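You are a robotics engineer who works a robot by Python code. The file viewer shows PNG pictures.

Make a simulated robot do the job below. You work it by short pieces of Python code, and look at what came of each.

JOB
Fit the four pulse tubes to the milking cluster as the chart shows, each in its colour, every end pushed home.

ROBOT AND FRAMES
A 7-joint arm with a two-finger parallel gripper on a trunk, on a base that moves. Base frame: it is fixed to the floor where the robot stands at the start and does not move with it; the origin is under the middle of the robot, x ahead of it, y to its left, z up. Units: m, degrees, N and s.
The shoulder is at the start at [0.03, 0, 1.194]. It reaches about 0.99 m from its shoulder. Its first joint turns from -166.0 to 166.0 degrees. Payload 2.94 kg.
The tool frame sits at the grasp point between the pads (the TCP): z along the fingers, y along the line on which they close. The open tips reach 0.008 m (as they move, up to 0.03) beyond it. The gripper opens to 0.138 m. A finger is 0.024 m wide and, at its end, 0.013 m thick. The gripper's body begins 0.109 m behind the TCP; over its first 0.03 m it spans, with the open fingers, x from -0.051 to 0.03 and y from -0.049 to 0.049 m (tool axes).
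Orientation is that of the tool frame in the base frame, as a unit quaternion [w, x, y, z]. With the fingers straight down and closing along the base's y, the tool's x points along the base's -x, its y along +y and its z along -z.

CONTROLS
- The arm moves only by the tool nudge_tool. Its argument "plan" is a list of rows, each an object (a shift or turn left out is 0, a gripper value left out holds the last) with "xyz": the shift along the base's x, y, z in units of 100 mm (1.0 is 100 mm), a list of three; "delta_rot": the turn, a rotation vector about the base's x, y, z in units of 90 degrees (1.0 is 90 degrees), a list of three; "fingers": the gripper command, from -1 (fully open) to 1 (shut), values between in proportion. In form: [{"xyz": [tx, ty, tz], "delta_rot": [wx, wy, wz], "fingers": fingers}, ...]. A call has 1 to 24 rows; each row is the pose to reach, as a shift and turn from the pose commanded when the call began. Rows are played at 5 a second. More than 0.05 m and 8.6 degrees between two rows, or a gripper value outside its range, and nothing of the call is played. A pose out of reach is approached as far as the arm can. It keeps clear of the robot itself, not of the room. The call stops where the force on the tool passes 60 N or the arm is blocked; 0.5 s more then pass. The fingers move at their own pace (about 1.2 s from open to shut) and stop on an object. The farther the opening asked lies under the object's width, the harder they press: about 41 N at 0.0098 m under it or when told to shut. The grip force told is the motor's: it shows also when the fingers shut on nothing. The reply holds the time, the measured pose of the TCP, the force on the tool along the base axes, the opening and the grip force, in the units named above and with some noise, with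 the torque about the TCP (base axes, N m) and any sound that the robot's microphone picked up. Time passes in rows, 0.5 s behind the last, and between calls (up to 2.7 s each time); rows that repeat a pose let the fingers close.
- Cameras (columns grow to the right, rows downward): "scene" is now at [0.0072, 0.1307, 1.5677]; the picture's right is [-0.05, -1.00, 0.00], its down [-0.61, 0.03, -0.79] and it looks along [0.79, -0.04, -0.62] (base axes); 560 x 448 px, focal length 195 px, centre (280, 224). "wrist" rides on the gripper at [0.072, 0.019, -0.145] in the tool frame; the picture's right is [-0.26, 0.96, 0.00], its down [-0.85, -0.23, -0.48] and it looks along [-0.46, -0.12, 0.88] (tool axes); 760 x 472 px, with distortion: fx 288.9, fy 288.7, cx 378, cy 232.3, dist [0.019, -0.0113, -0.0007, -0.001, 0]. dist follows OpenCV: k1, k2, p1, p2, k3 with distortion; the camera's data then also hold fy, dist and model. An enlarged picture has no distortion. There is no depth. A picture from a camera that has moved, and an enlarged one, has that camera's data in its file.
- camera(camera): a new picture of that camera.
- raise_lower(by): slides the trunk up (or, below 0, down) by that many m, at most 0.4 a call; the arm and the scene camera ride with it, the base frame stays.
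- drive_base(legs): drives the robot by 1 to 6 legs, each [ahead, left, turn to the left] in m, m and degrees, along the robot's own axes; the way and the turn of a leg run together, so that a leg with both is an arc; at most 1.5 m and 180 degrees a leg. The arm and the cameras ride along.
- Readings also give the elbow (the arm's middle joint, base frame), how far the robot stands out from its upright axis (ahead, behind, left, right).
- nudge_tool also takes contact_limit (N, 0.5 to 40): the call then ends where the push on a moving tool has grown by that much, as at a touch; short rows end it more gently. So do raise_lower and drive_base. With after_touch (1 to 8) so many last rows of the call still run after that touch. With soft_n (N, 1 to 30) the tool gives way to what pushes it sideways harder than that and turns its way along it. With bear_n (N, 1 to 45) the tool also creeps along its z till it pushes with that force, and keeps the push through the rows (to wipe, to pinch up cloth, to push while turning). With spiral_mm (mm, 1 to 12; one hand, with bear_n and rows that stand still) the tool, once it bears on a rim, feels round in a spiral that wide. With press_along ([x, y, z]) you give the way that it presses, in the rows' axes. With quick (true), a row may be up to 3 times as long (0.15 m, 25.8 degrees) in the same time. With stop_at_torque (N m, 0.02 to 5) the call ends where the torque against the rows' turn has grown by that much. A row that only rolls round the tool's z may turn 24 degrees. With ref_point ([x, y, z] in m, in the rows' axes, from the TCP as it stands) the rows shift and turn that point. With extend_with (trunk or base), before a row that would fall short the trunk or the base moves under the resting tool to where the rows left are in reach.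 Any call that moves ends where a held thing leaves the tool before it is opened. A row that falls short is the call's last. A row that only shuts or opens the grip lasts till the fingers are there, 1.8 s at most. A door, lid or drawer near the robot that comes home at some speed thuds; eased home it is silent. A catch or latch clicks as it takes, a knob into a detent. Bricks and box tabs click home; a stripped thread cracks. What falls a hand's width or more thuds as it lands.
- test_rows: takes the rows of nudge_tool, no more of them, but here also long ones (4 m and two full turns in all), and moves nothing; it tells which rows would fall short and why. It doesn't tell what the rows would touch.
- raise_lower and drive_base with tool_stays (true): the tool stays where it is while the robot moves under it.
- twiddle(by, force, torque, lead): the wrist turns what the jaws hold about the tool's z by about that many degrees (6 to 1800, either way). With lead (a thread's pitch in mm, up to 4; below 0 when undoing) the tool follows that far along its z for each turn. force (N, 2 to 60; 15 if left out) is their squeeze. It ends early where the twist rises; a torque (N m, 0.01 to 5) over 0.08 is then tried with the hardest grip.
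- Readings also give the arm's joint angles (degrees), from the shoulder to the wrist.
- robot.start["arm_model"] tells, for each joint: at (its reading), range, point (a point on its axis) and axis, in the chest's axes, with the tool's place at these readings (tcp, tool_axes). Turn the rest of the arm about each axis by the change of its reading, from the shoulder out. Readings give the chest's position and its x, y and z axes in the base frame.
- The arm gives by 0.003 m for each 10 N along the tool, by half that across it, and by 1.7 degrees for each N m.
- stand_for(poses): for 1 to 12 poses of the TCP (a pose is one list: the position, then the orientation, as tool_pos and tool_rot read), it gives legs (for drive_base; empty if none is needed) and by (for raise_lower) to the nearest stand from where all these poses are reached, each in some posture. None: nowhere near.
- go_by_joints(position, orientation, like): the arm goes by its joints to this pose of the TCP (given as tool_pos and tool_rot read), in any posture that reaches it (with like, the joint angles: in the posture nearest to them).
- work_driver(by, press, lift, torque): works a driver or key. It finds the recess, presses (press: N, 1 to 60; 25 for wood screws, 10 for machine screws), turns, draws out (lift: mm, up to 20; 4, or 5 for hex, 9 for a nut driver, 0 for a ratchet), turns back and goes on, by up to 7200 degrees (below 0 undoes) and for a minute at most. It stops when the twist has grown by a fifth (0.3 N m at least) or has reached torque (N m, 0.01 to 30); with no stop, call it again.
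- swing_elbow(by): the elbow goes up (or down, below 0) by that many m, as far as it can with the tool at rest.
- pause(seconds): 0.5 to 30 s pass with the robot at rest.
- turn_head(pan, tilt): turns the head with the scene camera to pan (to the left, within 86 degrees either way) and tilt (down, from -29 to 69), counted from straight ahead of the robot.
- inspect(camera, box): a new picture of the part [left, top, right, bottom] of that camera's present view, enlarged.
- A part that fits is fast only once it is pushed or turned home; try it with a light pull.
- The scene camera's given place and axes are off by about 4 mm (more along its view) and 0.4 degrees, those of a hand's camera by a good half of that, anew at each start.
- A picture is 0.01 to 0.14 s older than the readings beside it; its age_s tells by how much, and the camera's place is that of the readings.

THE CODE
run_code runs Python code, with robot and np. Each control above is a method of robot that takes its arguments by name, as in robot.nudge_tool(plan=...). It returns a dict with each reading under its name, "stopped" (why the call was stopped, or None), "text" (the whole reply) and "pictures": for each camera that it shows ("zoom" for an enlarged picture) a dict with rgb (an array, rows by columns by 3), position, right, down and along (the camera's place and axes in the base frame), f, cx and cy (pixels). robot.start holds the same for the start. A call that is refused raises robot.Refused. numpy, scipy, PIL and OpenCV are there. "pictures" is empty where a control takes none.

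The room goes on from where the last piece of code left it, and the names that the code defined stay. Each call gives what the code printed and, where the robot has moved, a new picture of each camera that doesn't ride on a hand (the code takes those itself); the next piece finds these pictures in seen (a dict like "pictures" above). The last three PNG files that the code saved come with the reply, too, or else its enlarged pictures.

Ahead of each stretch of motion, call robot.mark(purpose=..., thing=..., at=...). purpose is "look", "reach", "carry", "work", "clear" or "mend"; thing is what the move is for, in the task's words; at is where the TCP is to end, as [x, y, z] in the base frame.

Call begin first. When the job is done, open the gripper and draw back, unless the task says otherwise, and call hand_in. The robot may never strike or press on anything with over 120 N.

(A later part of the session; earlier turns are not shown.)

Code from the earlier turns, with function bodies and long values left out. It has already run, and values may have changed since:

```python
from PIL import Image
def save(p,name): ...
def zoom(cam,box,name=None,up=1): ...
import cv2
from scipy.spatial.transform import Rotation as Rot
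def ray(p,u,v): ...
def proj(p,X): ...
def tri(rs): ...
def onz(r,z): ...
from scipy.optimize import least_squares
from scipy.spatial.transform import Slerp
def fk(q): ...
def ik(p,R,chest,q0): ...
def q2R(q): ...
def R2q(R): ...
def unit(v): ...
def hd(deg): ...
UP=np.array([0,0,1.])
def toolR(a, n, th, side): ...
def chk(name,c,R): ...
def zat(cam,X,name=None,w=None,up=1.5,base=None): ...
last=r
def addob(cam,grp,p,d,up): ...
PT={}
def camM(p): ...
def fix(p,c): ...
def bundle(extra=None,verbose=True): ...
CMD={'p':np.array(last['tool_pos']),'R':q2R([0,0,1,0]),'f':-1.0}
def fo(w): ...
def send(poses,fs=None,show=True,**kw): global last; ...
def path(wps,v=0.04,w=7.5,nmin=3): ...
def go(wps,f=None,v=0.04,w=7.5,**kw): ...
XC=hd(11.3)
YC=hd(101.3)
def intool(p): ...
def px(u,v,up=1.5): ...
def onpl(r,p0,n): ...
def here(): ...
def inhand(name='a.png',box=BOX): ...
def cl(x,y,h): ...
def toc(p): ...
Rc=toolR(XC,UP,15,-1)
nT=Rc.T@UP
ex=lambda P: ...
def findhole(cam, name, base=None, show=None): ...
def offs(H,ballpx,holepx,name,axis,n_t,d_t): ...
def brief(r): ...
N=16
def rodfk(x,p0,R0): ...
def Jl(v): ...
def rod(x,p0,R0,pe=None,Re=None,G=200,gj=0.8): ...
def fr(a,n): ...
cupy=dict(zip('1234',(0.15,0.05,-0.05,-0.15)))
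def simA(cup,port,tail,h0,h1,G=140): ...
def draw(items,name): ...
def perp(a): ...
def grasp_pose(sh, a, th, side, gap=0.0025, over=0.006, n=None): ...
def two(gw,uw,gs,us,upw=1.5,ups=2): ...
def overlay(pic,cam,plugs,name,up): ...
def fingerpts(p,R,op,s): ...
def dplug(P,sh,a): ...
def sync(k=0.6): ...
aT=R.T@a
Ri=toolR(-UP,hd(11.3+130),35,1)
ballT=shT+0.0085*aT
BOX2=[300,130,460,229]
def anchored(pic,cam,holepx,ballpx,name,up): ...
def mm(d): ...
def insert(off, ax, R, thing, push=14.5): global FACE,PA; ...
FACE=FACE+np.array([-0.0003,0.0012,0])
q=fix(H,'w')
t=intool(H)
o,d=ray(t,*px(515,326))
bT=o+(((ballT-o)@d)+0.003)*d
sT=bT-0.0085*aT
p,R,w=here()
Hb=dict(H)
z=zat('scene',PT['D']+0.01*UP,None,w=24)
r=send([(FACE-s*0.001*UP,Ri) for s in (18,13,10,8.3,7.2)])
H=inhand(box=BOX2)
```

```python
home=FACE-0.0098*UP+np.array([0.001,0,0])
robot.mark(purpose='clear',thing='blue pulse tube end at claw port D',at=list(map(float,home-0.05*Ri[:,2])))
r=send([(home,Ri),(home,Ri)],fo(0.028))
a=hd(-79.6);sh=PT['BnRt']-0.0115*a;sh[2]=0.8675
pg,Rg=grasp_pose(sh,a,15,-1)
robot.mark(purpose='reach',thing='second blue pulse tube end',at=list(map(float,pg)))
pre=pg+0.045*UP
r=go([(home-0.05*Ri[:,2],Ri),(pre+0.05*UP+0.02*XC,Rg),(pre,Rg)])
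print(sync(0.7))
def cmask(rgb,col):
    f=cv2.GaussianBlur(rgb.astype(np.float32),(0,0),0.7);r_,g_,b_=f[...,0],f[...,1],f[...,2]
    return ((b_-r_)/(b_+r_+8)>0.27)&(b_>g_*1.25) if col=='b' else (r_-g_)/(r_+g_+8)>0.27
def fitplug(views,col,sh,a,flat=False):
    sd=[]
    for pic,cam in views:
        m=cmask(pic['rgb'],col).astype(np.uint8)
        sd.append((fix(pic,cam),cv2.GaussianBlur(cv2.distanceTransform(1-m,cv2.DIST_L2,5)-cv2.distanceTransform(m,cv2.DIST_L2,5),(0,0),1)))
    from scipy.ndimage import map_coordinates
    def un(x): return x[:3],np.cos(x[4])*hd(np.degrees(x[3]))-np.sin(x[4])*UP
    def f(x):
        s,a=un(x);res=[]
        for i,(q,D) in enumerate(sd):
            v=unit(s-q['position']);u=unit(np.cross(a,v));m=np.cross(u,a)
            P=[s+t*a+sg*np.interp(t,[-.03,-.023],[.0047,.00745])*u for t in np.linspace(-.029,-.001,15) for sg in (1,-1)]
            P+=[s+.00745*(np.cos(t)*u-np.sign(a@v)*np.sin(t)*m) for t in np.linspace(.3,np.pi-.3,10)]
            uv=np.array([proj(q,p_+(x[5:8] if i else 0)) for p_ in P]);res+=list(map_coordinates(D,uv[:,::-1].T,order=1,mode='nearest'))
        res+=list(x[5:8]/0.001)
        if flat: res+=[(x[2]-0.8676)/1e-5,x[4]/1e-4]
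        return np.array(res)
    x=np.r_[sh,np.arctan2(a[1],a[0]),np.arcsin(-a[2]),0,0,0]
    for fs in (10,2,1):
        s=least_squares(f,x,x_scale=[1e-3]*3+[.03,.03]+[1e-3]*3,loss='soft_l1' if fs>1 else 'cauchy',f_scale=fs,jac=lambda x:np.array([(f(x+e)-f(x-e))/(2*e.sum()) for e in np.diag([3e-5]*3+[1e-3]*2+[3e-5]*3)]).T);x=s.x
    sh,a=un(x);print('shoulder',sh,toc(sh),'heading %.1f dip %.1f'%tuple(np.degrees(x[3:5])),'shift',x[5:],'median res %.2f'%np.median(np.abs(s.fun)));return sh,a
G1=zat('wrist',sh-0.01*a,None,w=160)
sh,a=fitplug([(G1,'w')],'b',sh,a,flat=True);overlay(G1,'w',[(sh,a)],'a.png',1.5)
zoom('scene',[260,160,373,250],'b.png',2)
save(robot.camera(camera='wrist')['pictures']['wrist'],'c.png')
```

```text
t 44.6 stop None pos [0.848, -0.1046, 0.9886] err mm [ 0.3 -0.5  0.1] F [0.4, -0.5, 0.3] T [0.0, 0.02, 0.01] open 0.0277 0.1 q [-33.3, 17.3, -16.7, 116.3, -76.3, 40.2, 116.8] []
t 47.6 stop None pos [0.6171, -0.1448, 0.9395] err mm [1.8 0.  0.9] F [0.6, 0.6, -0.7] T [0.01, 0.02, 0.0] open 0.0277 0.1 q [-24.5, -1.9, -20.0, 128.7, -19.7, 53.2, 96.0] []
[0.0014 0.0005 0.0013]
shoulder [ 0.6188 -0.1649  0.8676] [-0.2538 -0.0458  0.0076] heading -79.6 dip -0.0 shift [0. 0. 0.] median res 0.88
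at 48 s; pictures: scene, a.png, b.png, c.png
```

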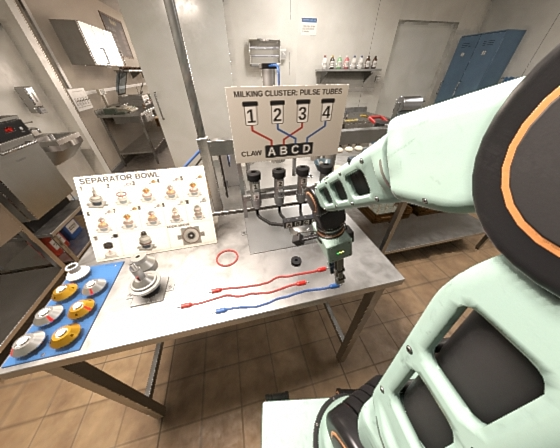

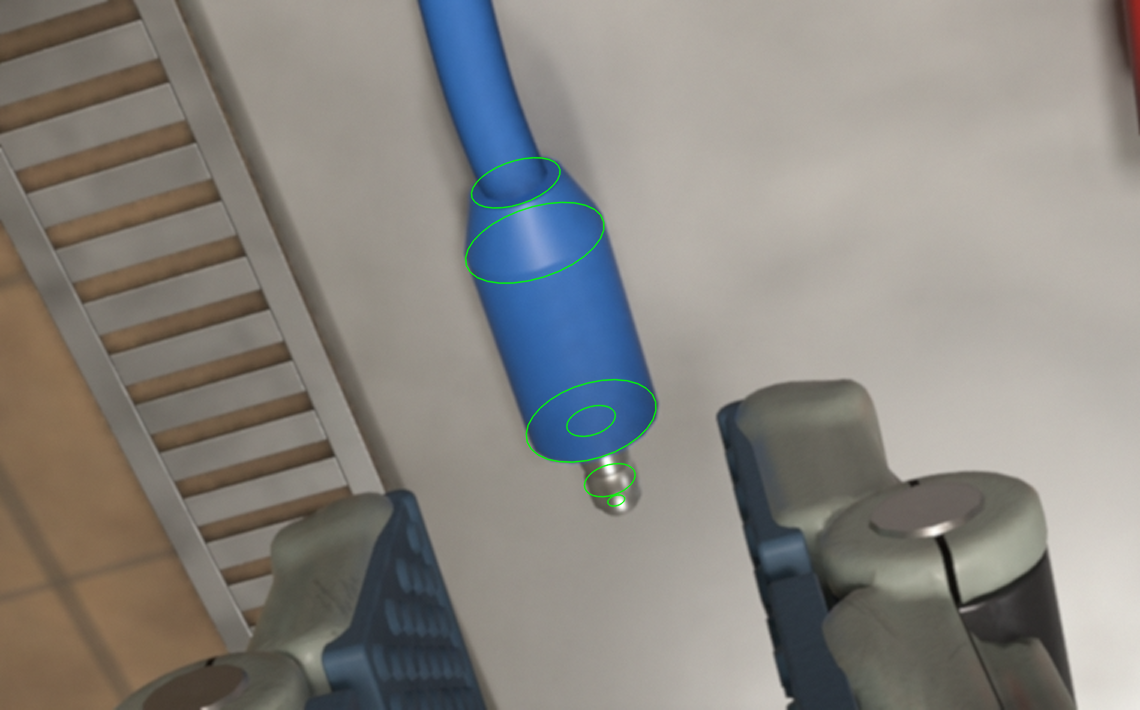

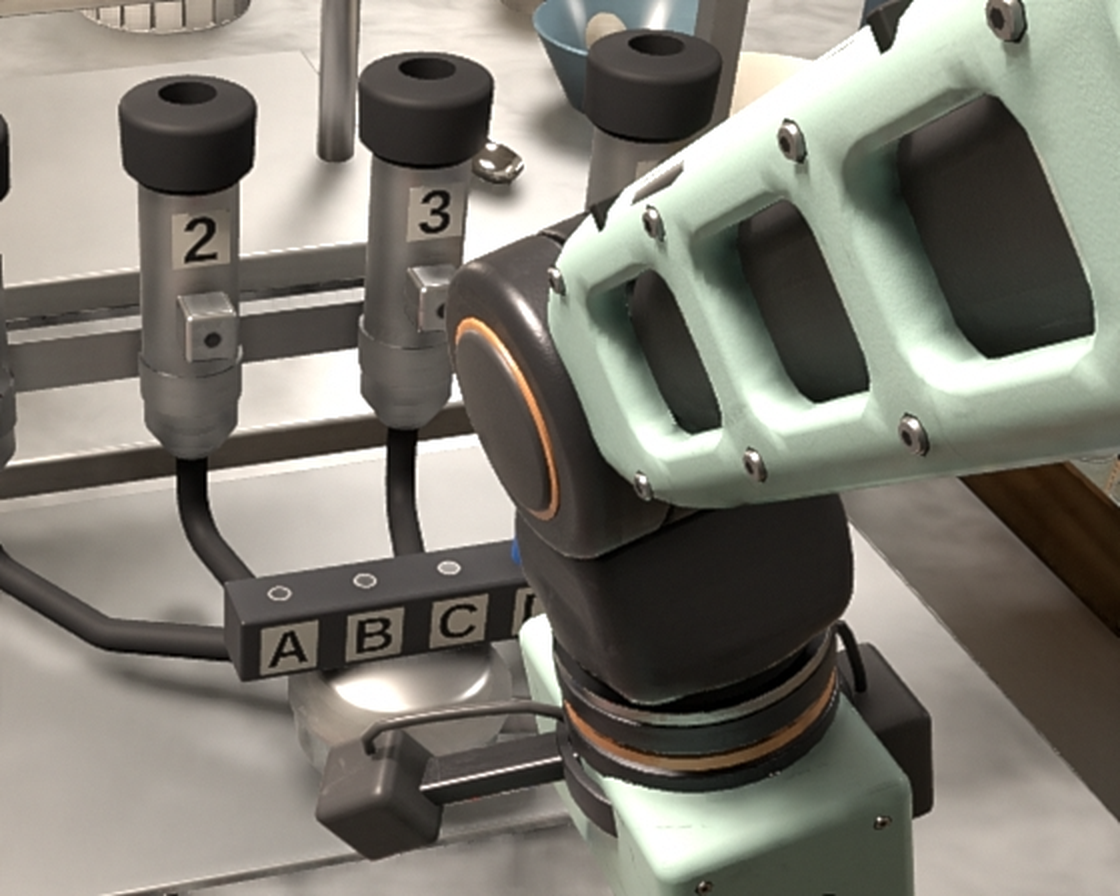

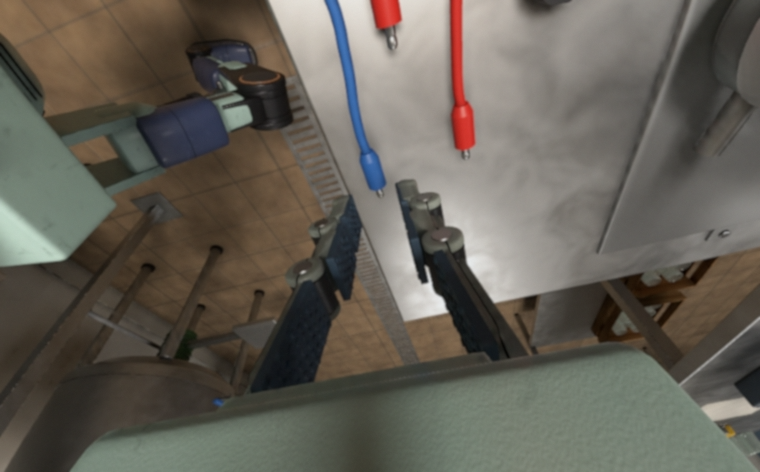

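```python
PROF=[(0.012,0.001),(0.0093,0.003),(0.0001,0.0028),(0,0.0075),(-0.023,0.0075),(-0.030,0.0047)]
pg,Rg=grasp_pose(sh,a,15,-1);pg[2]=0.8937
r=go([(pg+0.008*UP,Rg),(pg,Rg)],fo(0.024),v=0.01,contact_limit=4)
r=send([(CMD['p'],CMD['R'])],1.0)
p,R,w=here();print(p-pg);H1=inhand('c.png')
shT=R.T@(sh-p);aT=R.T@a;ballT=shT+0.0093*aT;ballT[1]=0;print(ballT,aT,ballT@nT)
assert 0.0135<r['opening']<0.016
pre=PT['2']-0.014*XC-Rc@ballT
robot.mark(purpose='carry',thing='second blue pulse tube end to cup 2',at=list(map(float,pre+0.023*XC)))
wps=[(cl(-0.225,-0.03,0.20),toolR(hd(-76),UP,15,-1)),(cl(-0.14,-0.01,0.31),toolR(hd(-62),UP,15,-1)),(cl(-0.01,0.04,0.29),toolR(hd(-22),UP,15,-1)),(pre-0.02*XC+0.02*UP,toolR(hd(5),UP,15,-1)),(pre,Rc)]
go(wps,test=True)
r=go(wps,v=0.032)
p,R,w=here();print(p-pre);H3=inhand()
zoom('scene',[200,160,380,304],'b.png',2)
```

```text
t 49.9 stop None pos [0.6127, -0.1437, 0.8929] err mm [-2.2 -0.3 -0.8] F [-0.1, 0.0, 0.1] T [-0.02, 0.0, 0.01] open 0.0236 0.0 q [-23.8, 3.1, -20.0, 132.8, -20.1, 44.4, 98.0] []
t 50.6 stop None pos [0.6127, -0.1438, 0.8928] err mm [-2.2 -0.4 -0.9] F [-0.3, -0.1, -0.4] T [-0.01, 0.01, 0.03] open 0.0149 40.6 q [-23.8, 3.1, -20.0, 132.8, -20.1, 44.4, 98.0] ['mean force: [-0.23, -0.12, -0.16]']
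[-0.0001 -0.0013 -0.0018]
[-0.0225  0.      0.0313] [-0.9654  0.0004  0.2609] -0.02437664636348012
20 rows
every row is in reach
t 55.5 stop None pos [0.9117, -0.0098, 1.0323] err mm [-1.1 -1.6 -2. ] F [-0.8, 0.5, -0.6] T [-0.01, 0.01, 0.01] open 0.0149 40.6 q [-12.4, 31.3, -7.8, 67.5, 5.7, 66.4, -6.5] []
[-0.0011  0.0002 -0.0012]
at 55 s; pictures: scene, c.png, a.png, b.png
```

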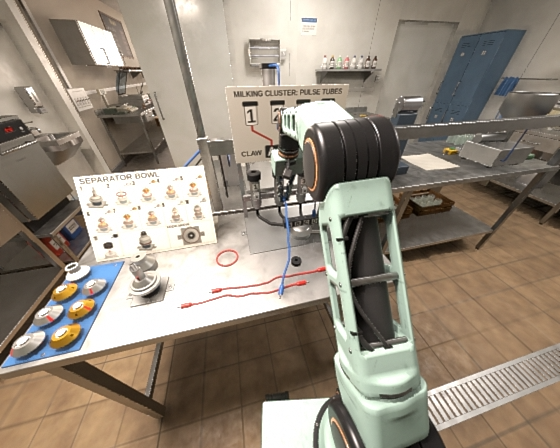

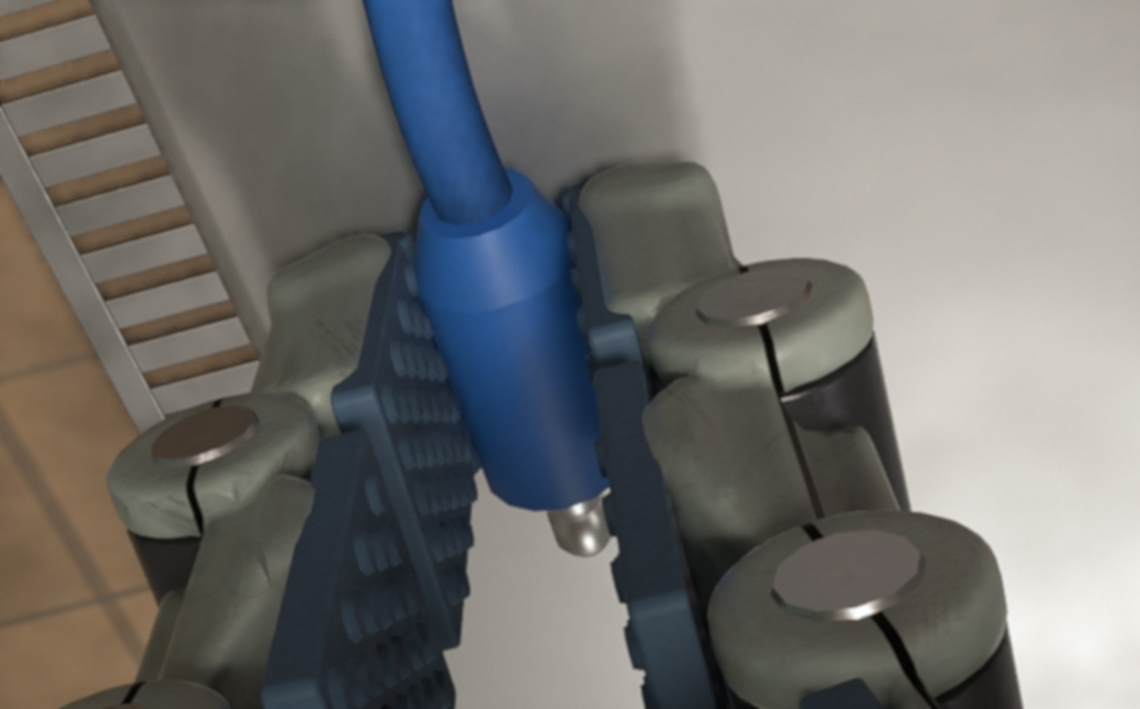

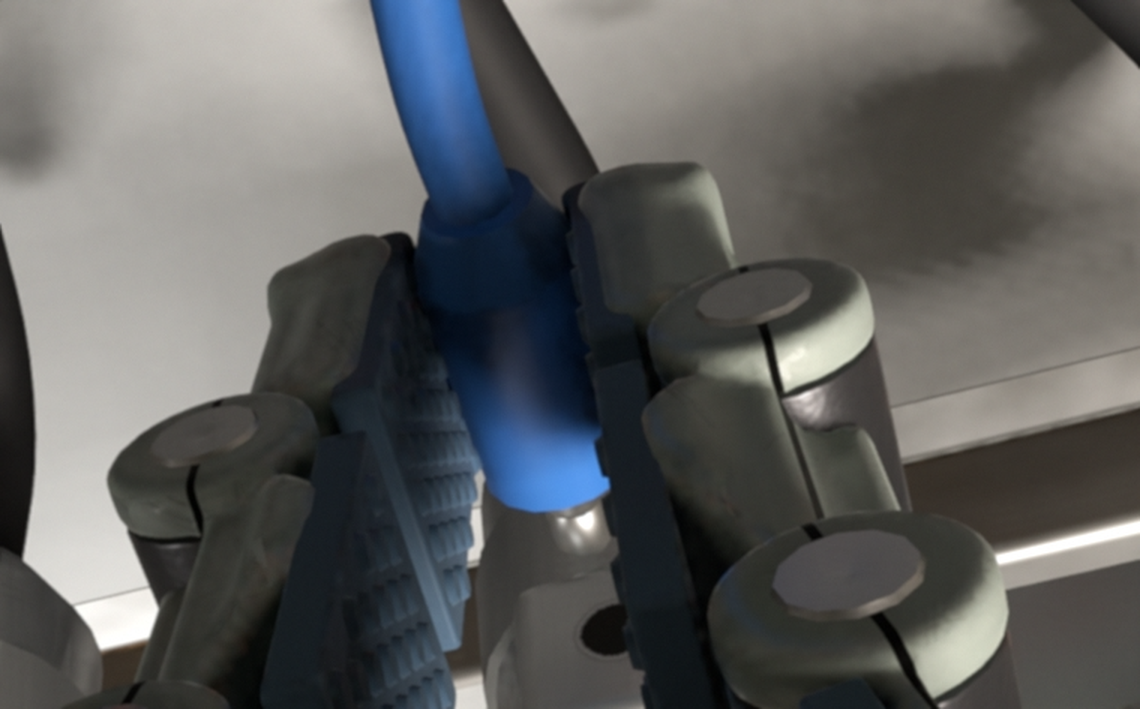

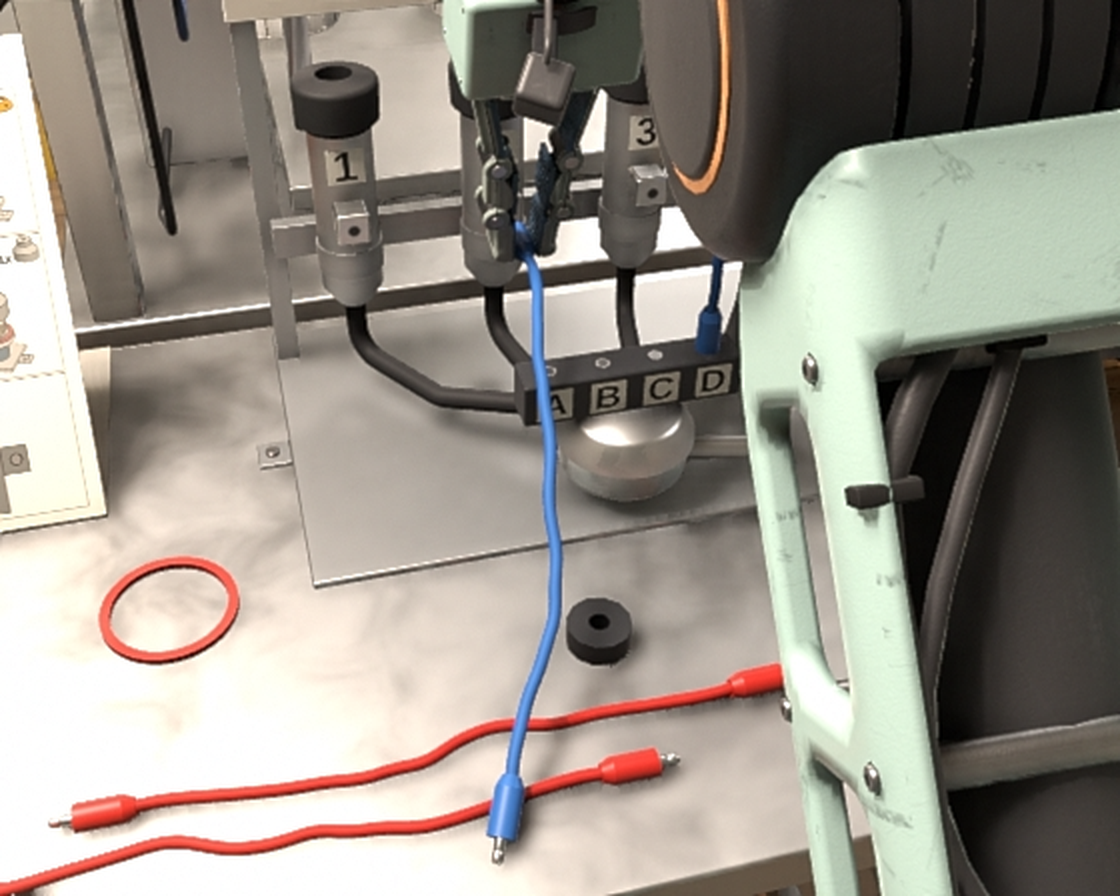

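```python
d=offs(H3,(583,530),(613,628),'2',XC,nT,-0.0248)
ok=insert(-(d+0.0003*UP),XC,Rc,'second blue pulse tube end into cup 2',push=18);print(ok)
H=inhand()
```

```text
ball [-0.0233 -0.0004  0.0319] hole-ball by picture [14.  -0.2  0.4] by fit [14.   0.1  1.5]
t 57.5 stop None pos [0.9265, -0.0067, 1.0345] err mm [-3.1 -1.6 -0.5] F [-3.2, -1.7, 0.7] T [-0.07, 0.06, -0.02] open 0.0149 40.7 q [-12.1, 34.7, -7.7, 61.7, 5.8, 69.2, -6.1] []
    []
depth 0.5019974675796626
t 59.6 stop None pos [0.9351, -0.0052, 1.0345] err mm [-9.2 -3.  -0.5] F [-17.5, -4.3, 2.5] T [-0.11, 0.41, -0.03] open 0.0149 40.6 q [-11.8, 37.8, -7.6, 56.4, 5.9, 72.4, -5.9] []
    ['heard: snap']
depth 11.213596957461354
True
at 60 s; pictures: scene, a.png
```

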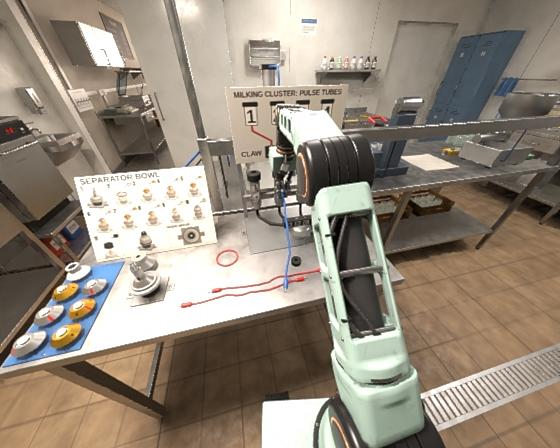

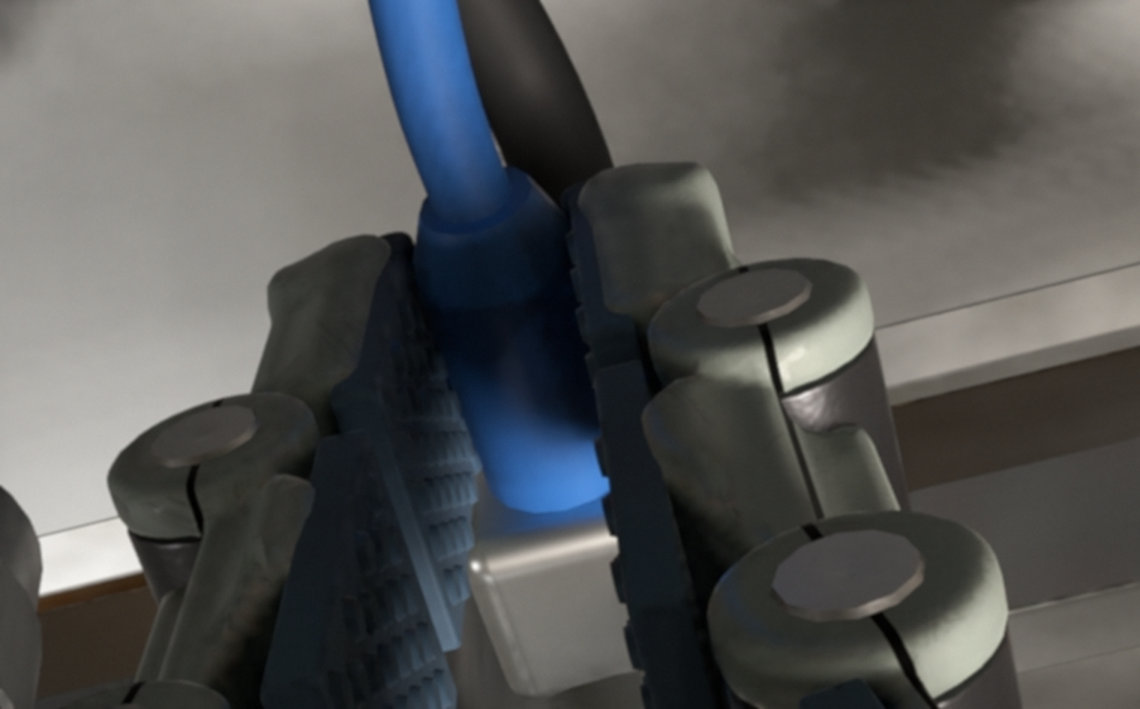

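```python
r=send([(FACE+s*0.001*XC,Rc) for s in (13,10,8.5,7.7)]);brief(r)
print('depth',(here()[0]-PA)@XC*1e3);H=inhand()
G2=zat('scene',cl(-0.21,0.12,0.01),'b.png',up=2)
```

```text
t 62.4 stop None pos [0.9339, -0.0051, 1.0348] err mm [-0.3 -0.9 -0.2] F [2.5, 0.2, -0.1] T [-0.03, -0.04, -0.01] open 0.0149 40.8 q [-11.9, 35.8, -7.6, 59.8, 5.9, 69.6, -6.0] []
    []
depth 9.071705433322535
at 62 s; pictures: scene, a.png, b.png
```

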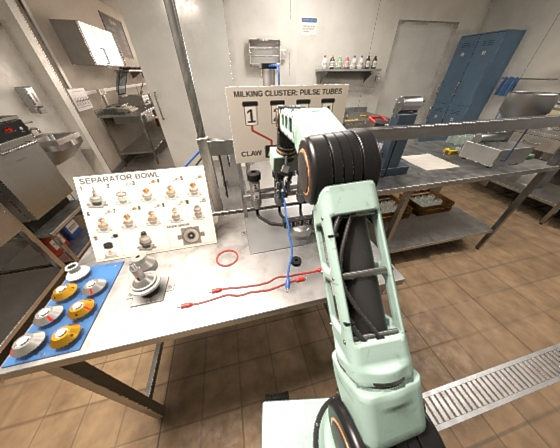

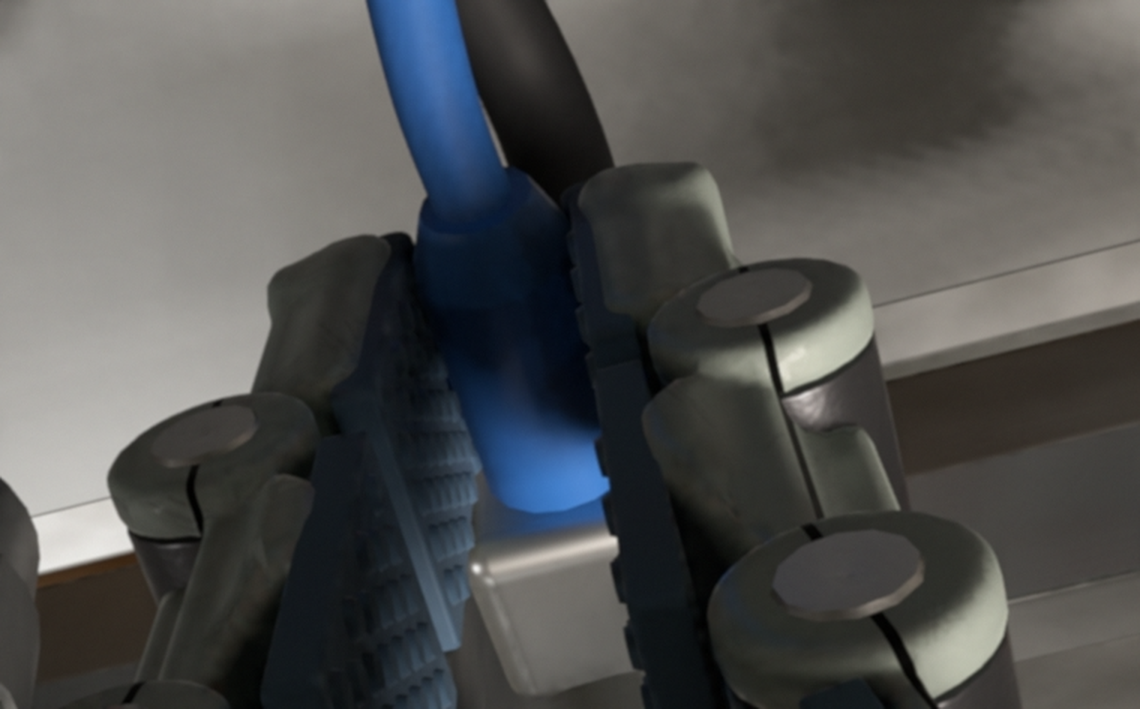

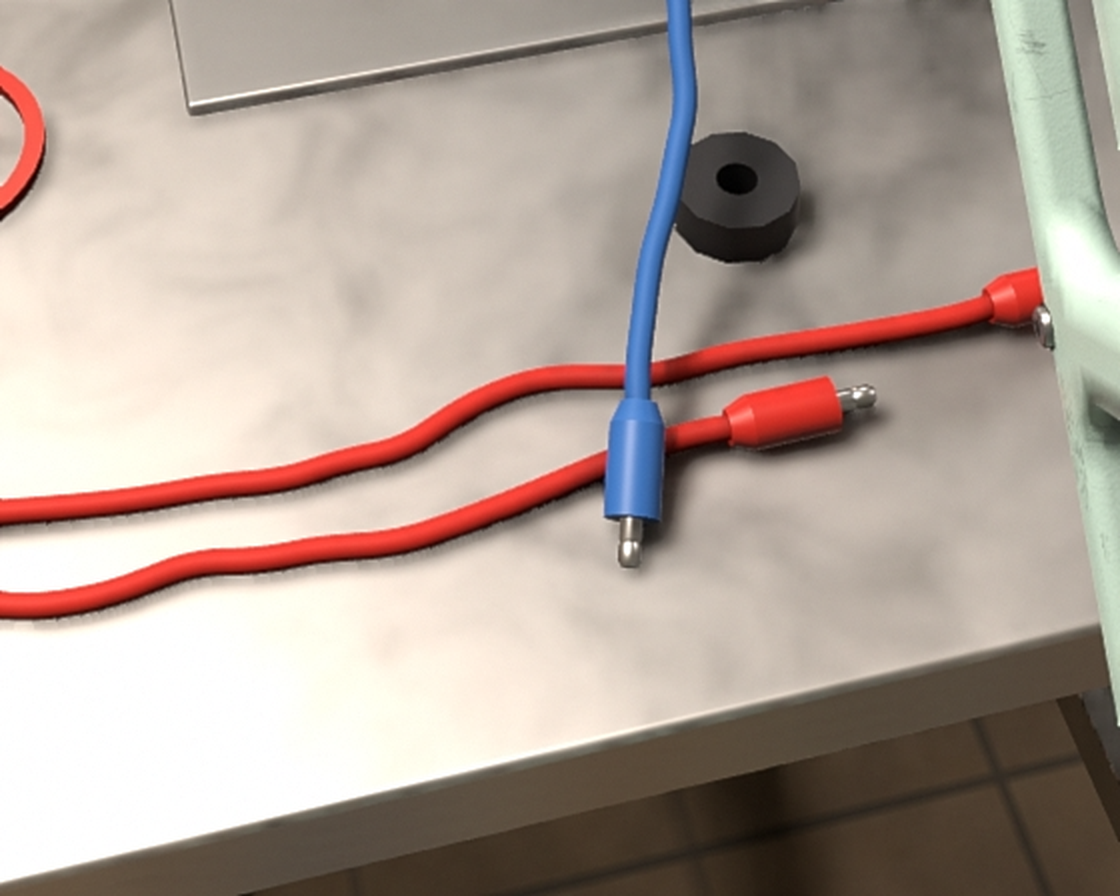

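```python
def tailguess(G,ballpx,rearpx,zb=0.865,dip=20):
    q=fix(G,'s');b=onz(ray(q,*px(*ballpx,2)),zb);re=onz(ray(q,*px(*rearpx,2)),zb+0.039*np.sin(np.radians(dip)));a=unit(b-re);print(toc(b),np.linalg.norm(b-re),np.degrees(np.arctan2(a[1],a[0])));return b-0.0093*a,a
sh,a=tailguess(G2,(630,553),(637,405))
home=FACE+0.009*XC
robot.mark(purpose='clear',thing='blue pulse tube end at cup 2',at=list(map(float,home-0.015*XC+0.04*UP)))
r=send([(home,Rc),(home,Rc)],fo(0.028))
pg,Rg=grasp_pose(sh,a,35,1)
robot.mark(purpose='reach',thing='free end of the second blue pulse tube',at=list(map(float,pg)))
pre=pg-0.045*Rg[:,2]
sl=Slerp([0,1],Rot.from_matrix([Rc,Rg]))
r=go([(home-0.015*XC+0.04*UP,Rc),(cl(-0.11,0.09,0.18),sl(0.65).as_matrix()),(pre,Rg)])
print(sync(0.6))
G1=zat('wrist',sh-0.01*a,None,w=160);G2=zat('scene',sh+0.02*UP,None)
sh,a=fitplug([(G1,'w'),(G2,'s')],'b',sh,a);overlay(G1,'w',[(sh,a)],'a.png',1.5);overlay(G2,'s',[(sh,a)],'b.png',2)
```

```text
[-0.235   0.1173  0.005 ] 0.03842240985792211 173.30588567734452
t 63.0 stop None pos [0.9332, -0.0049, 1.0344] err mm [-2.3 -1.  -0.6] F [0.1, 0.2, 0.7] T [-0.02, -0.01, 0.01] open 0.0286 0.0 q [-12.0, 35.7, -7.6, 60.1, 5.9, 69.4, -6.0] []
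t 65.8 stop None pos [0.6417, -0.0053, 0.9447] err mm [-2.3  0.5 -1.2] F [0.0, -0.2, 0.2] T [-0.02, 0.03, 0.0] open 0.0286 0.0 q [-17.9, 14.5, -8.0, 107.5, 6.6, 72.4, 13.6] []
[-0.0019 -0.0002 -0.0013]
shoulder [ 0.6152 -0.0039  0.8525] [-0.2258  0.1128 -0.0075] heading 172.1 dip 26.5 shift [ 0.0102  0.0008 -0.0007] median res 0.61
at 66 s; pictures: scene, a.png, b.png
```

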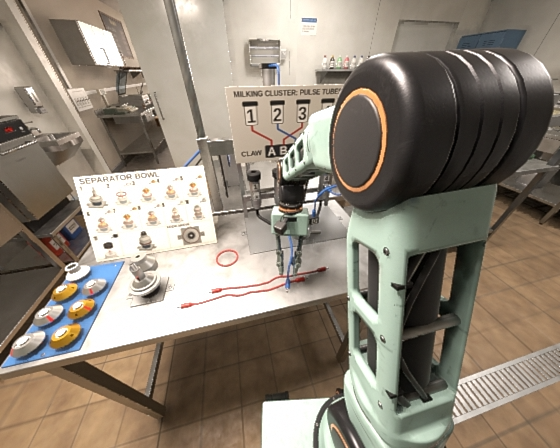

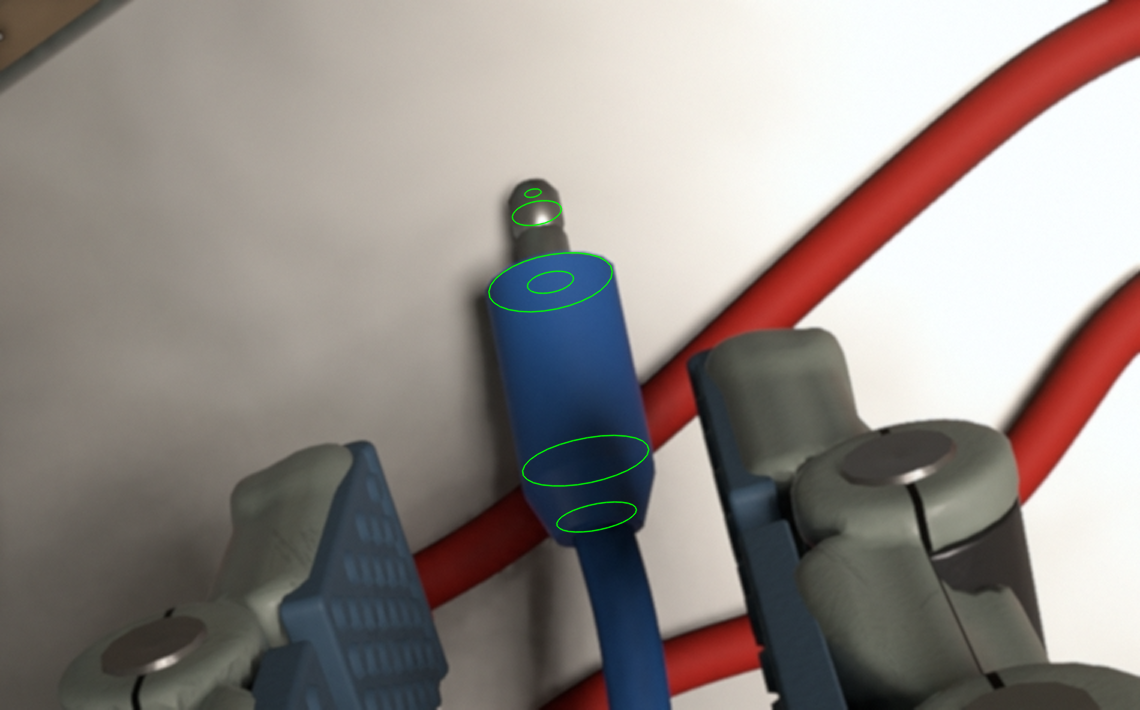

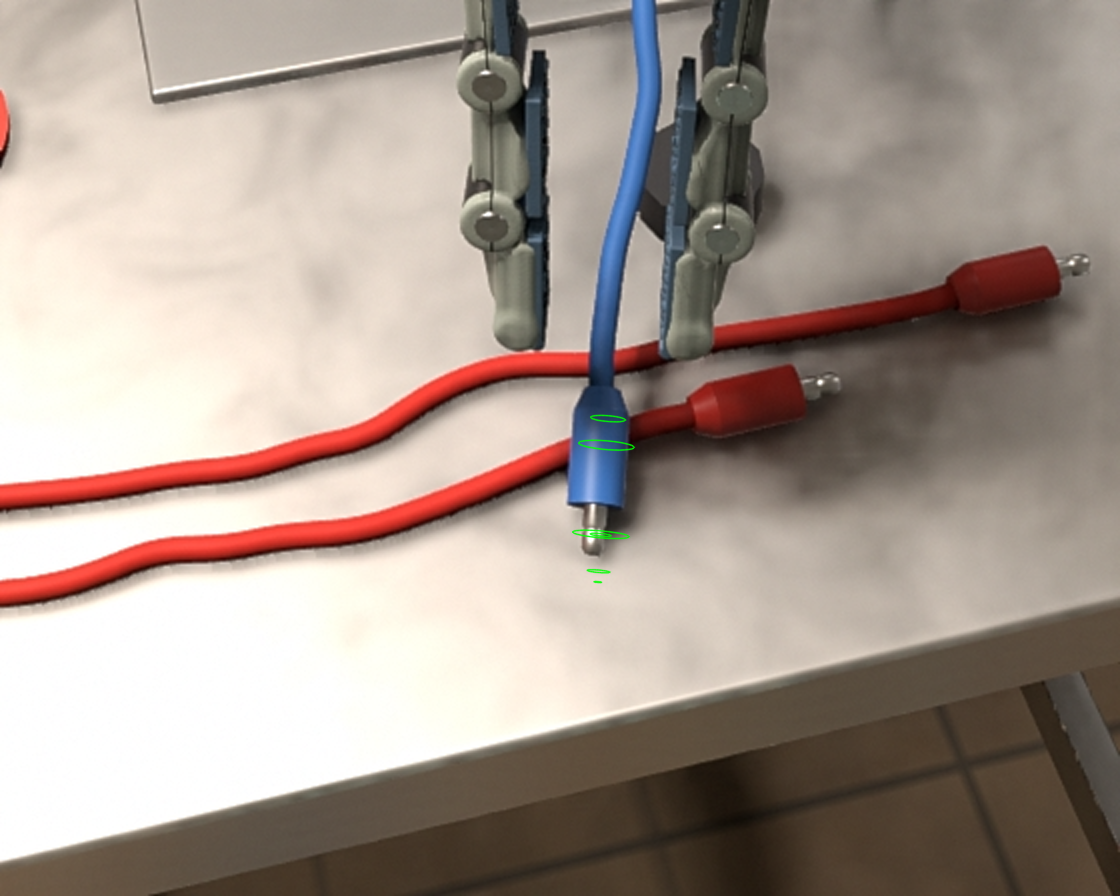

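```python
def fitpts(views,sh,a,table=True):
    ss=(0.0093,0,-0.030)
    def un(x): return x[:3],np.cos(x[4])*hd(np.degrees(x[3]))-np.sin(x[4])*UP
    def f(x):
        s,a=un(x);res=[]
        for i,(pic,cam,up,pts) in enumerate(views):
            q=fix(pic,cam)
            for t,uv in zip(ss,pts):
                if uv: res+=list((proj(q,s+t*a+(x[5:8] if i else 0))-px(*uv,up))/1.2)
        res+=list(x[5:8]/0.001)
        if table: res.append((min(s[2]-0.0074*np.cos(x[4]),s[2]+0.0093*a[2]-0.003)-0.8602)/0.0006)
        return np.array(res)
    s=least_squares(f,np.r_[sh,np.arctan2(a[1],a[0]),np.arcsin(-a[2]),0,0,0],x_scale=[1e-3]*3+[.03,.03]+[1e-3]*3)
    sh,a=un(s.x);sd=np.sqrt(np.diag(np.linalg.inv(s.jac.T@s.jac)))
    print('shoulder',sh,toc(sh),'heading %.1f dip %.1f'%tuple(np.degrees(s.x[3:5])),'+-%.1f'%np.degrees(sd[4]),'shift',s.x[5:],'max res %.2f'%np.abs(s.fun).max());return sh,a
sh,a=fitpts([(G1,'w',1.5,[(536,206),(551,282),(600,535)]),(G2,'s',2,[(592,542),(596,504),(602,390)])],sh+0.015*UP,a)
overlay(G1,'w',[(sh,a)],'a.png',1.5)
for over in (0.005,0.006,0.007):
    pg,Rg=grasp_pose(sh,a,35,1,gap=0.002,over=over);F=np.r_[fingerpts(pg,Rg,.022,1),fingerpts(pg,Rg,.022,-1)]
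    q=fix(G2,'s');rs=onz(ray(q,*px(800,389,2)),0.8676);ra=unit(rs-onz(ray(q,*px(694,413,2)),0.8676))
    print(over,'red %.1f table %.1f'%(dplug(F,rs,ra).min()*1e3,(F[:,2].min()-0.8602)*1e3))
```

```text
shoulder [ 0.615  -0.0027  0.8669] [-0.2257  0.114   0.0069] heading 171.8 dip 23.4 +-1.3 shift [-0.0003  0.0005 -0.0003] max res 0.50
0.005 red 0.9 table 10.7
0.006 red 0.0 table 9.8
0.007 red -0.9 table 8.9
at 66 s; pictures: a.png
```

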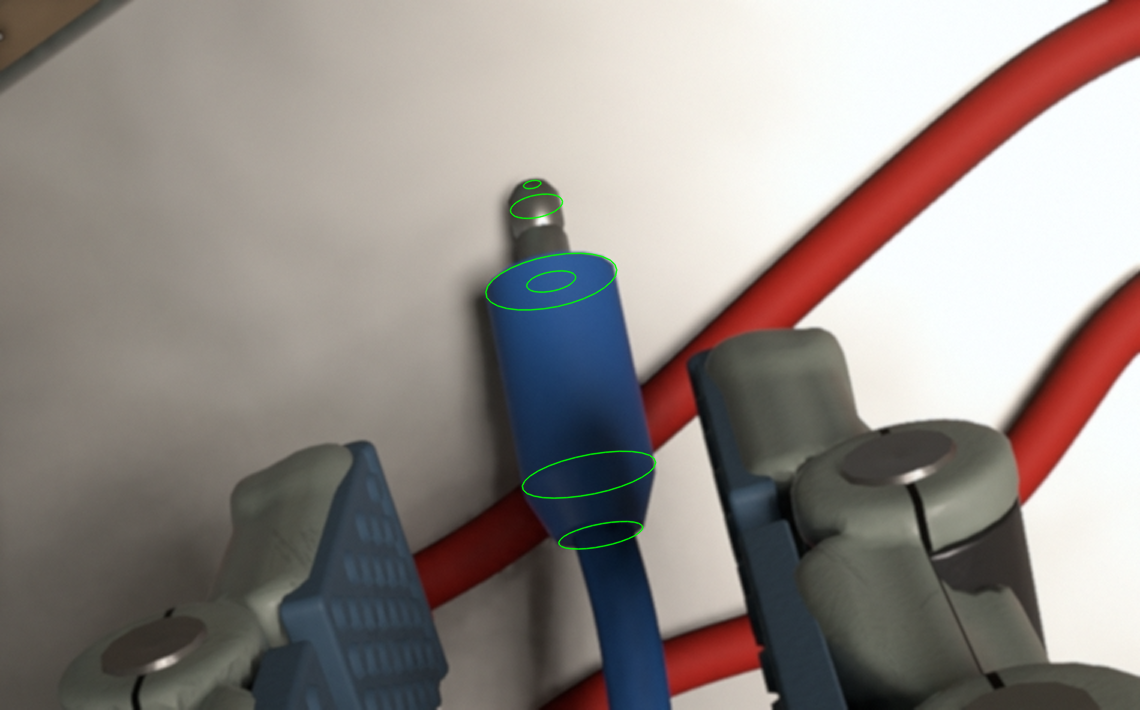

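```python
pg,Rg=grasp_pose(sh,a,33,1,gap=0.002,over=0.006)
r=go([(pg-0.01*Rg[:,2],Rg),(pg,Rg)],fo(0.021),v=0.008,w=5,contact_limit=3);brief(r)
p,R,w=here();print(p-pg)
H=inhand();G2=zat('scene',sh+0.02*UP,'b.png',w=45,up=1.5)
```

```text
t 68.1 stop None pos [0.628, -0.006, 0.9014] err mm [-2.7 -1.1 -0.4] F [0.1, -0.8, -0.8] T [0.0, -0.02, -0.02] open 0.0205 0.2 q [-19.3, 12.7, -7.7, 117.3, 5.7, 59.1, 16.4] []
    []
[ 0.0004  0.0001 -0.001 ]
at 68 s; pictures: scene, a.png, b.png
```

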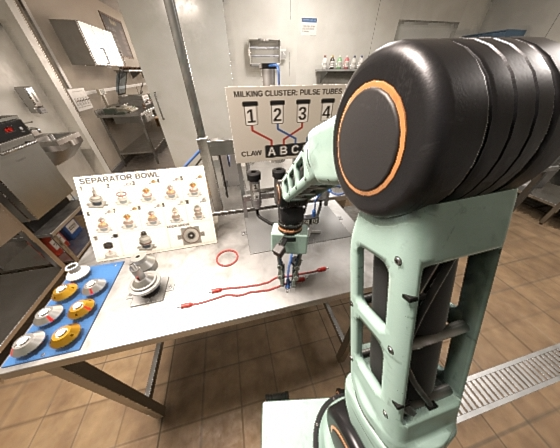

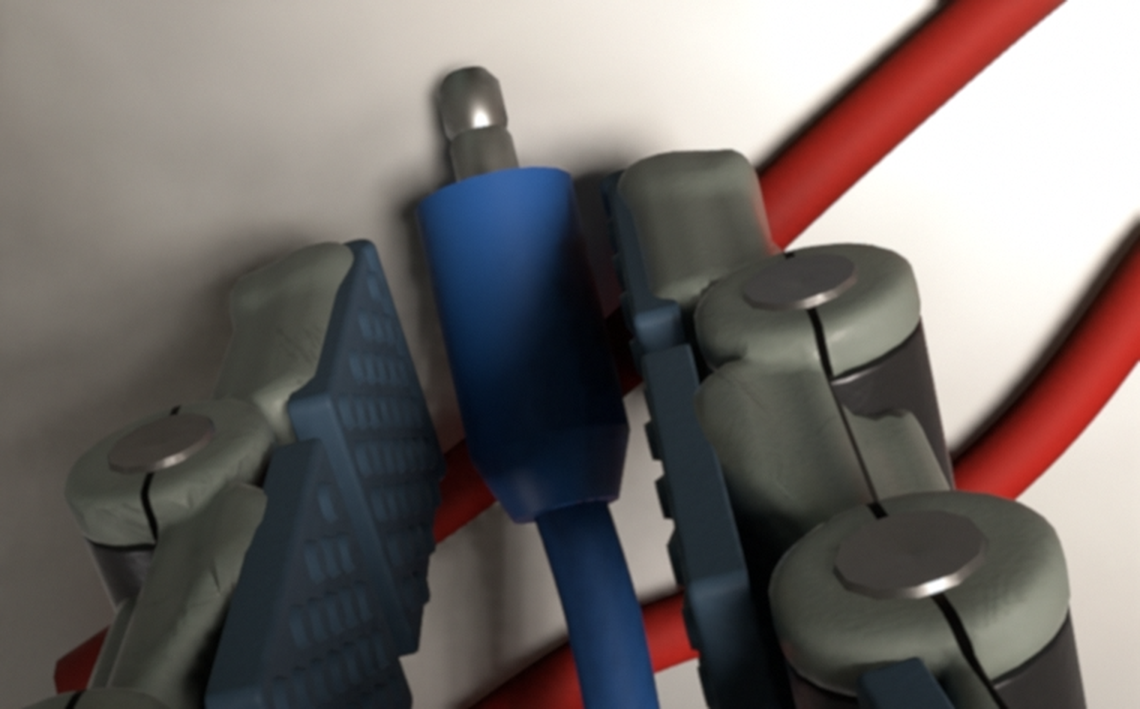

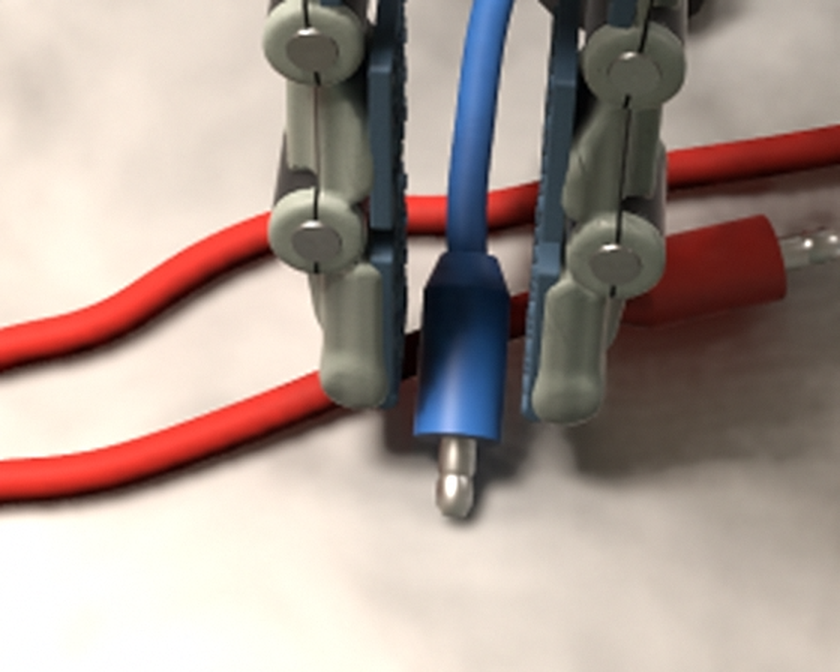

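```python
r=send([(CMD['p'],CMD['R'])],1.0)
p,R,w=here();H1=inhand('c.png');G2=zat('scene',sh+0.02*UP,'b.png',w=45,up=1.5)
shT=R.T@(sh-p);aT=R.T@a;ballT=shT+0.0093*aT;ballT[1]=0;print(ballT,aT)
def simpath(cup,poses,shT,aT):
    p0=np.array([0.08,cupy[cup],0.15]);R0=fr(hd(180),UP);Mc=np.c_[XC,YC,UP].T
    nT_=CMD['R'].T@perp(CMD['R']@aT)
    x,_=rod(np.zeros(3*N+3),p0,R0,G=140);out=[]
    for i,(p,R) in enumerate([(CMD['p'],CMD['R'])]+poses):
        x,e=rod(x,p0,R0,toc(p+R@shT),fr(Mc@R@aT,Mc@R@nT_),140);out.append(('%d E%.0f'%(i,e),rodfk(x,p0,R0)[0]))
    return out
Ri=toolR(-UP,hd(11.3+150),33,1)
pre=PT['C']+0.016*UP-Ri@ballT
sl=Slerp([0,1],Rot.from_matrix([CMD['R'],Ri]))
def bw(x,y,h,s): R=sl(s).as_matrix();return (cl(x,y,h)-R@ballT,R)
wps=[bw(-0.22,0.10,0.045,0.1),bw(-0.14,0.0,0.11,0.55),bw(-0.05,-0.015,0.125,0.9),(pre,Ri)]
go(wps,test=True)
o=simpath('2',path(wps),shT,aT);draw(o[::-1][::2][::-1][-6:],'a.png')
```

```text
t 68.9 stop None pos [0.6281, -0.0059, 0.9014] err mm [-2.6 -1.  -0.4] F [0.3, 1.2, 0.6] T [-0.02, -0.02, -0.02] open 0.0148 40.7 q [-19.3, 12.7, -7.7, 117.3, 5.7, 59.1, 16.4] ['mean force: [0.02, 0.21, 0.23]']
[0.0184 0.     0.0411] [0.8417 0.0037 0.54  ]
12 rows
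every row is in reach
at 69 s; pictures: scene, c.png, b.png, a.png
```

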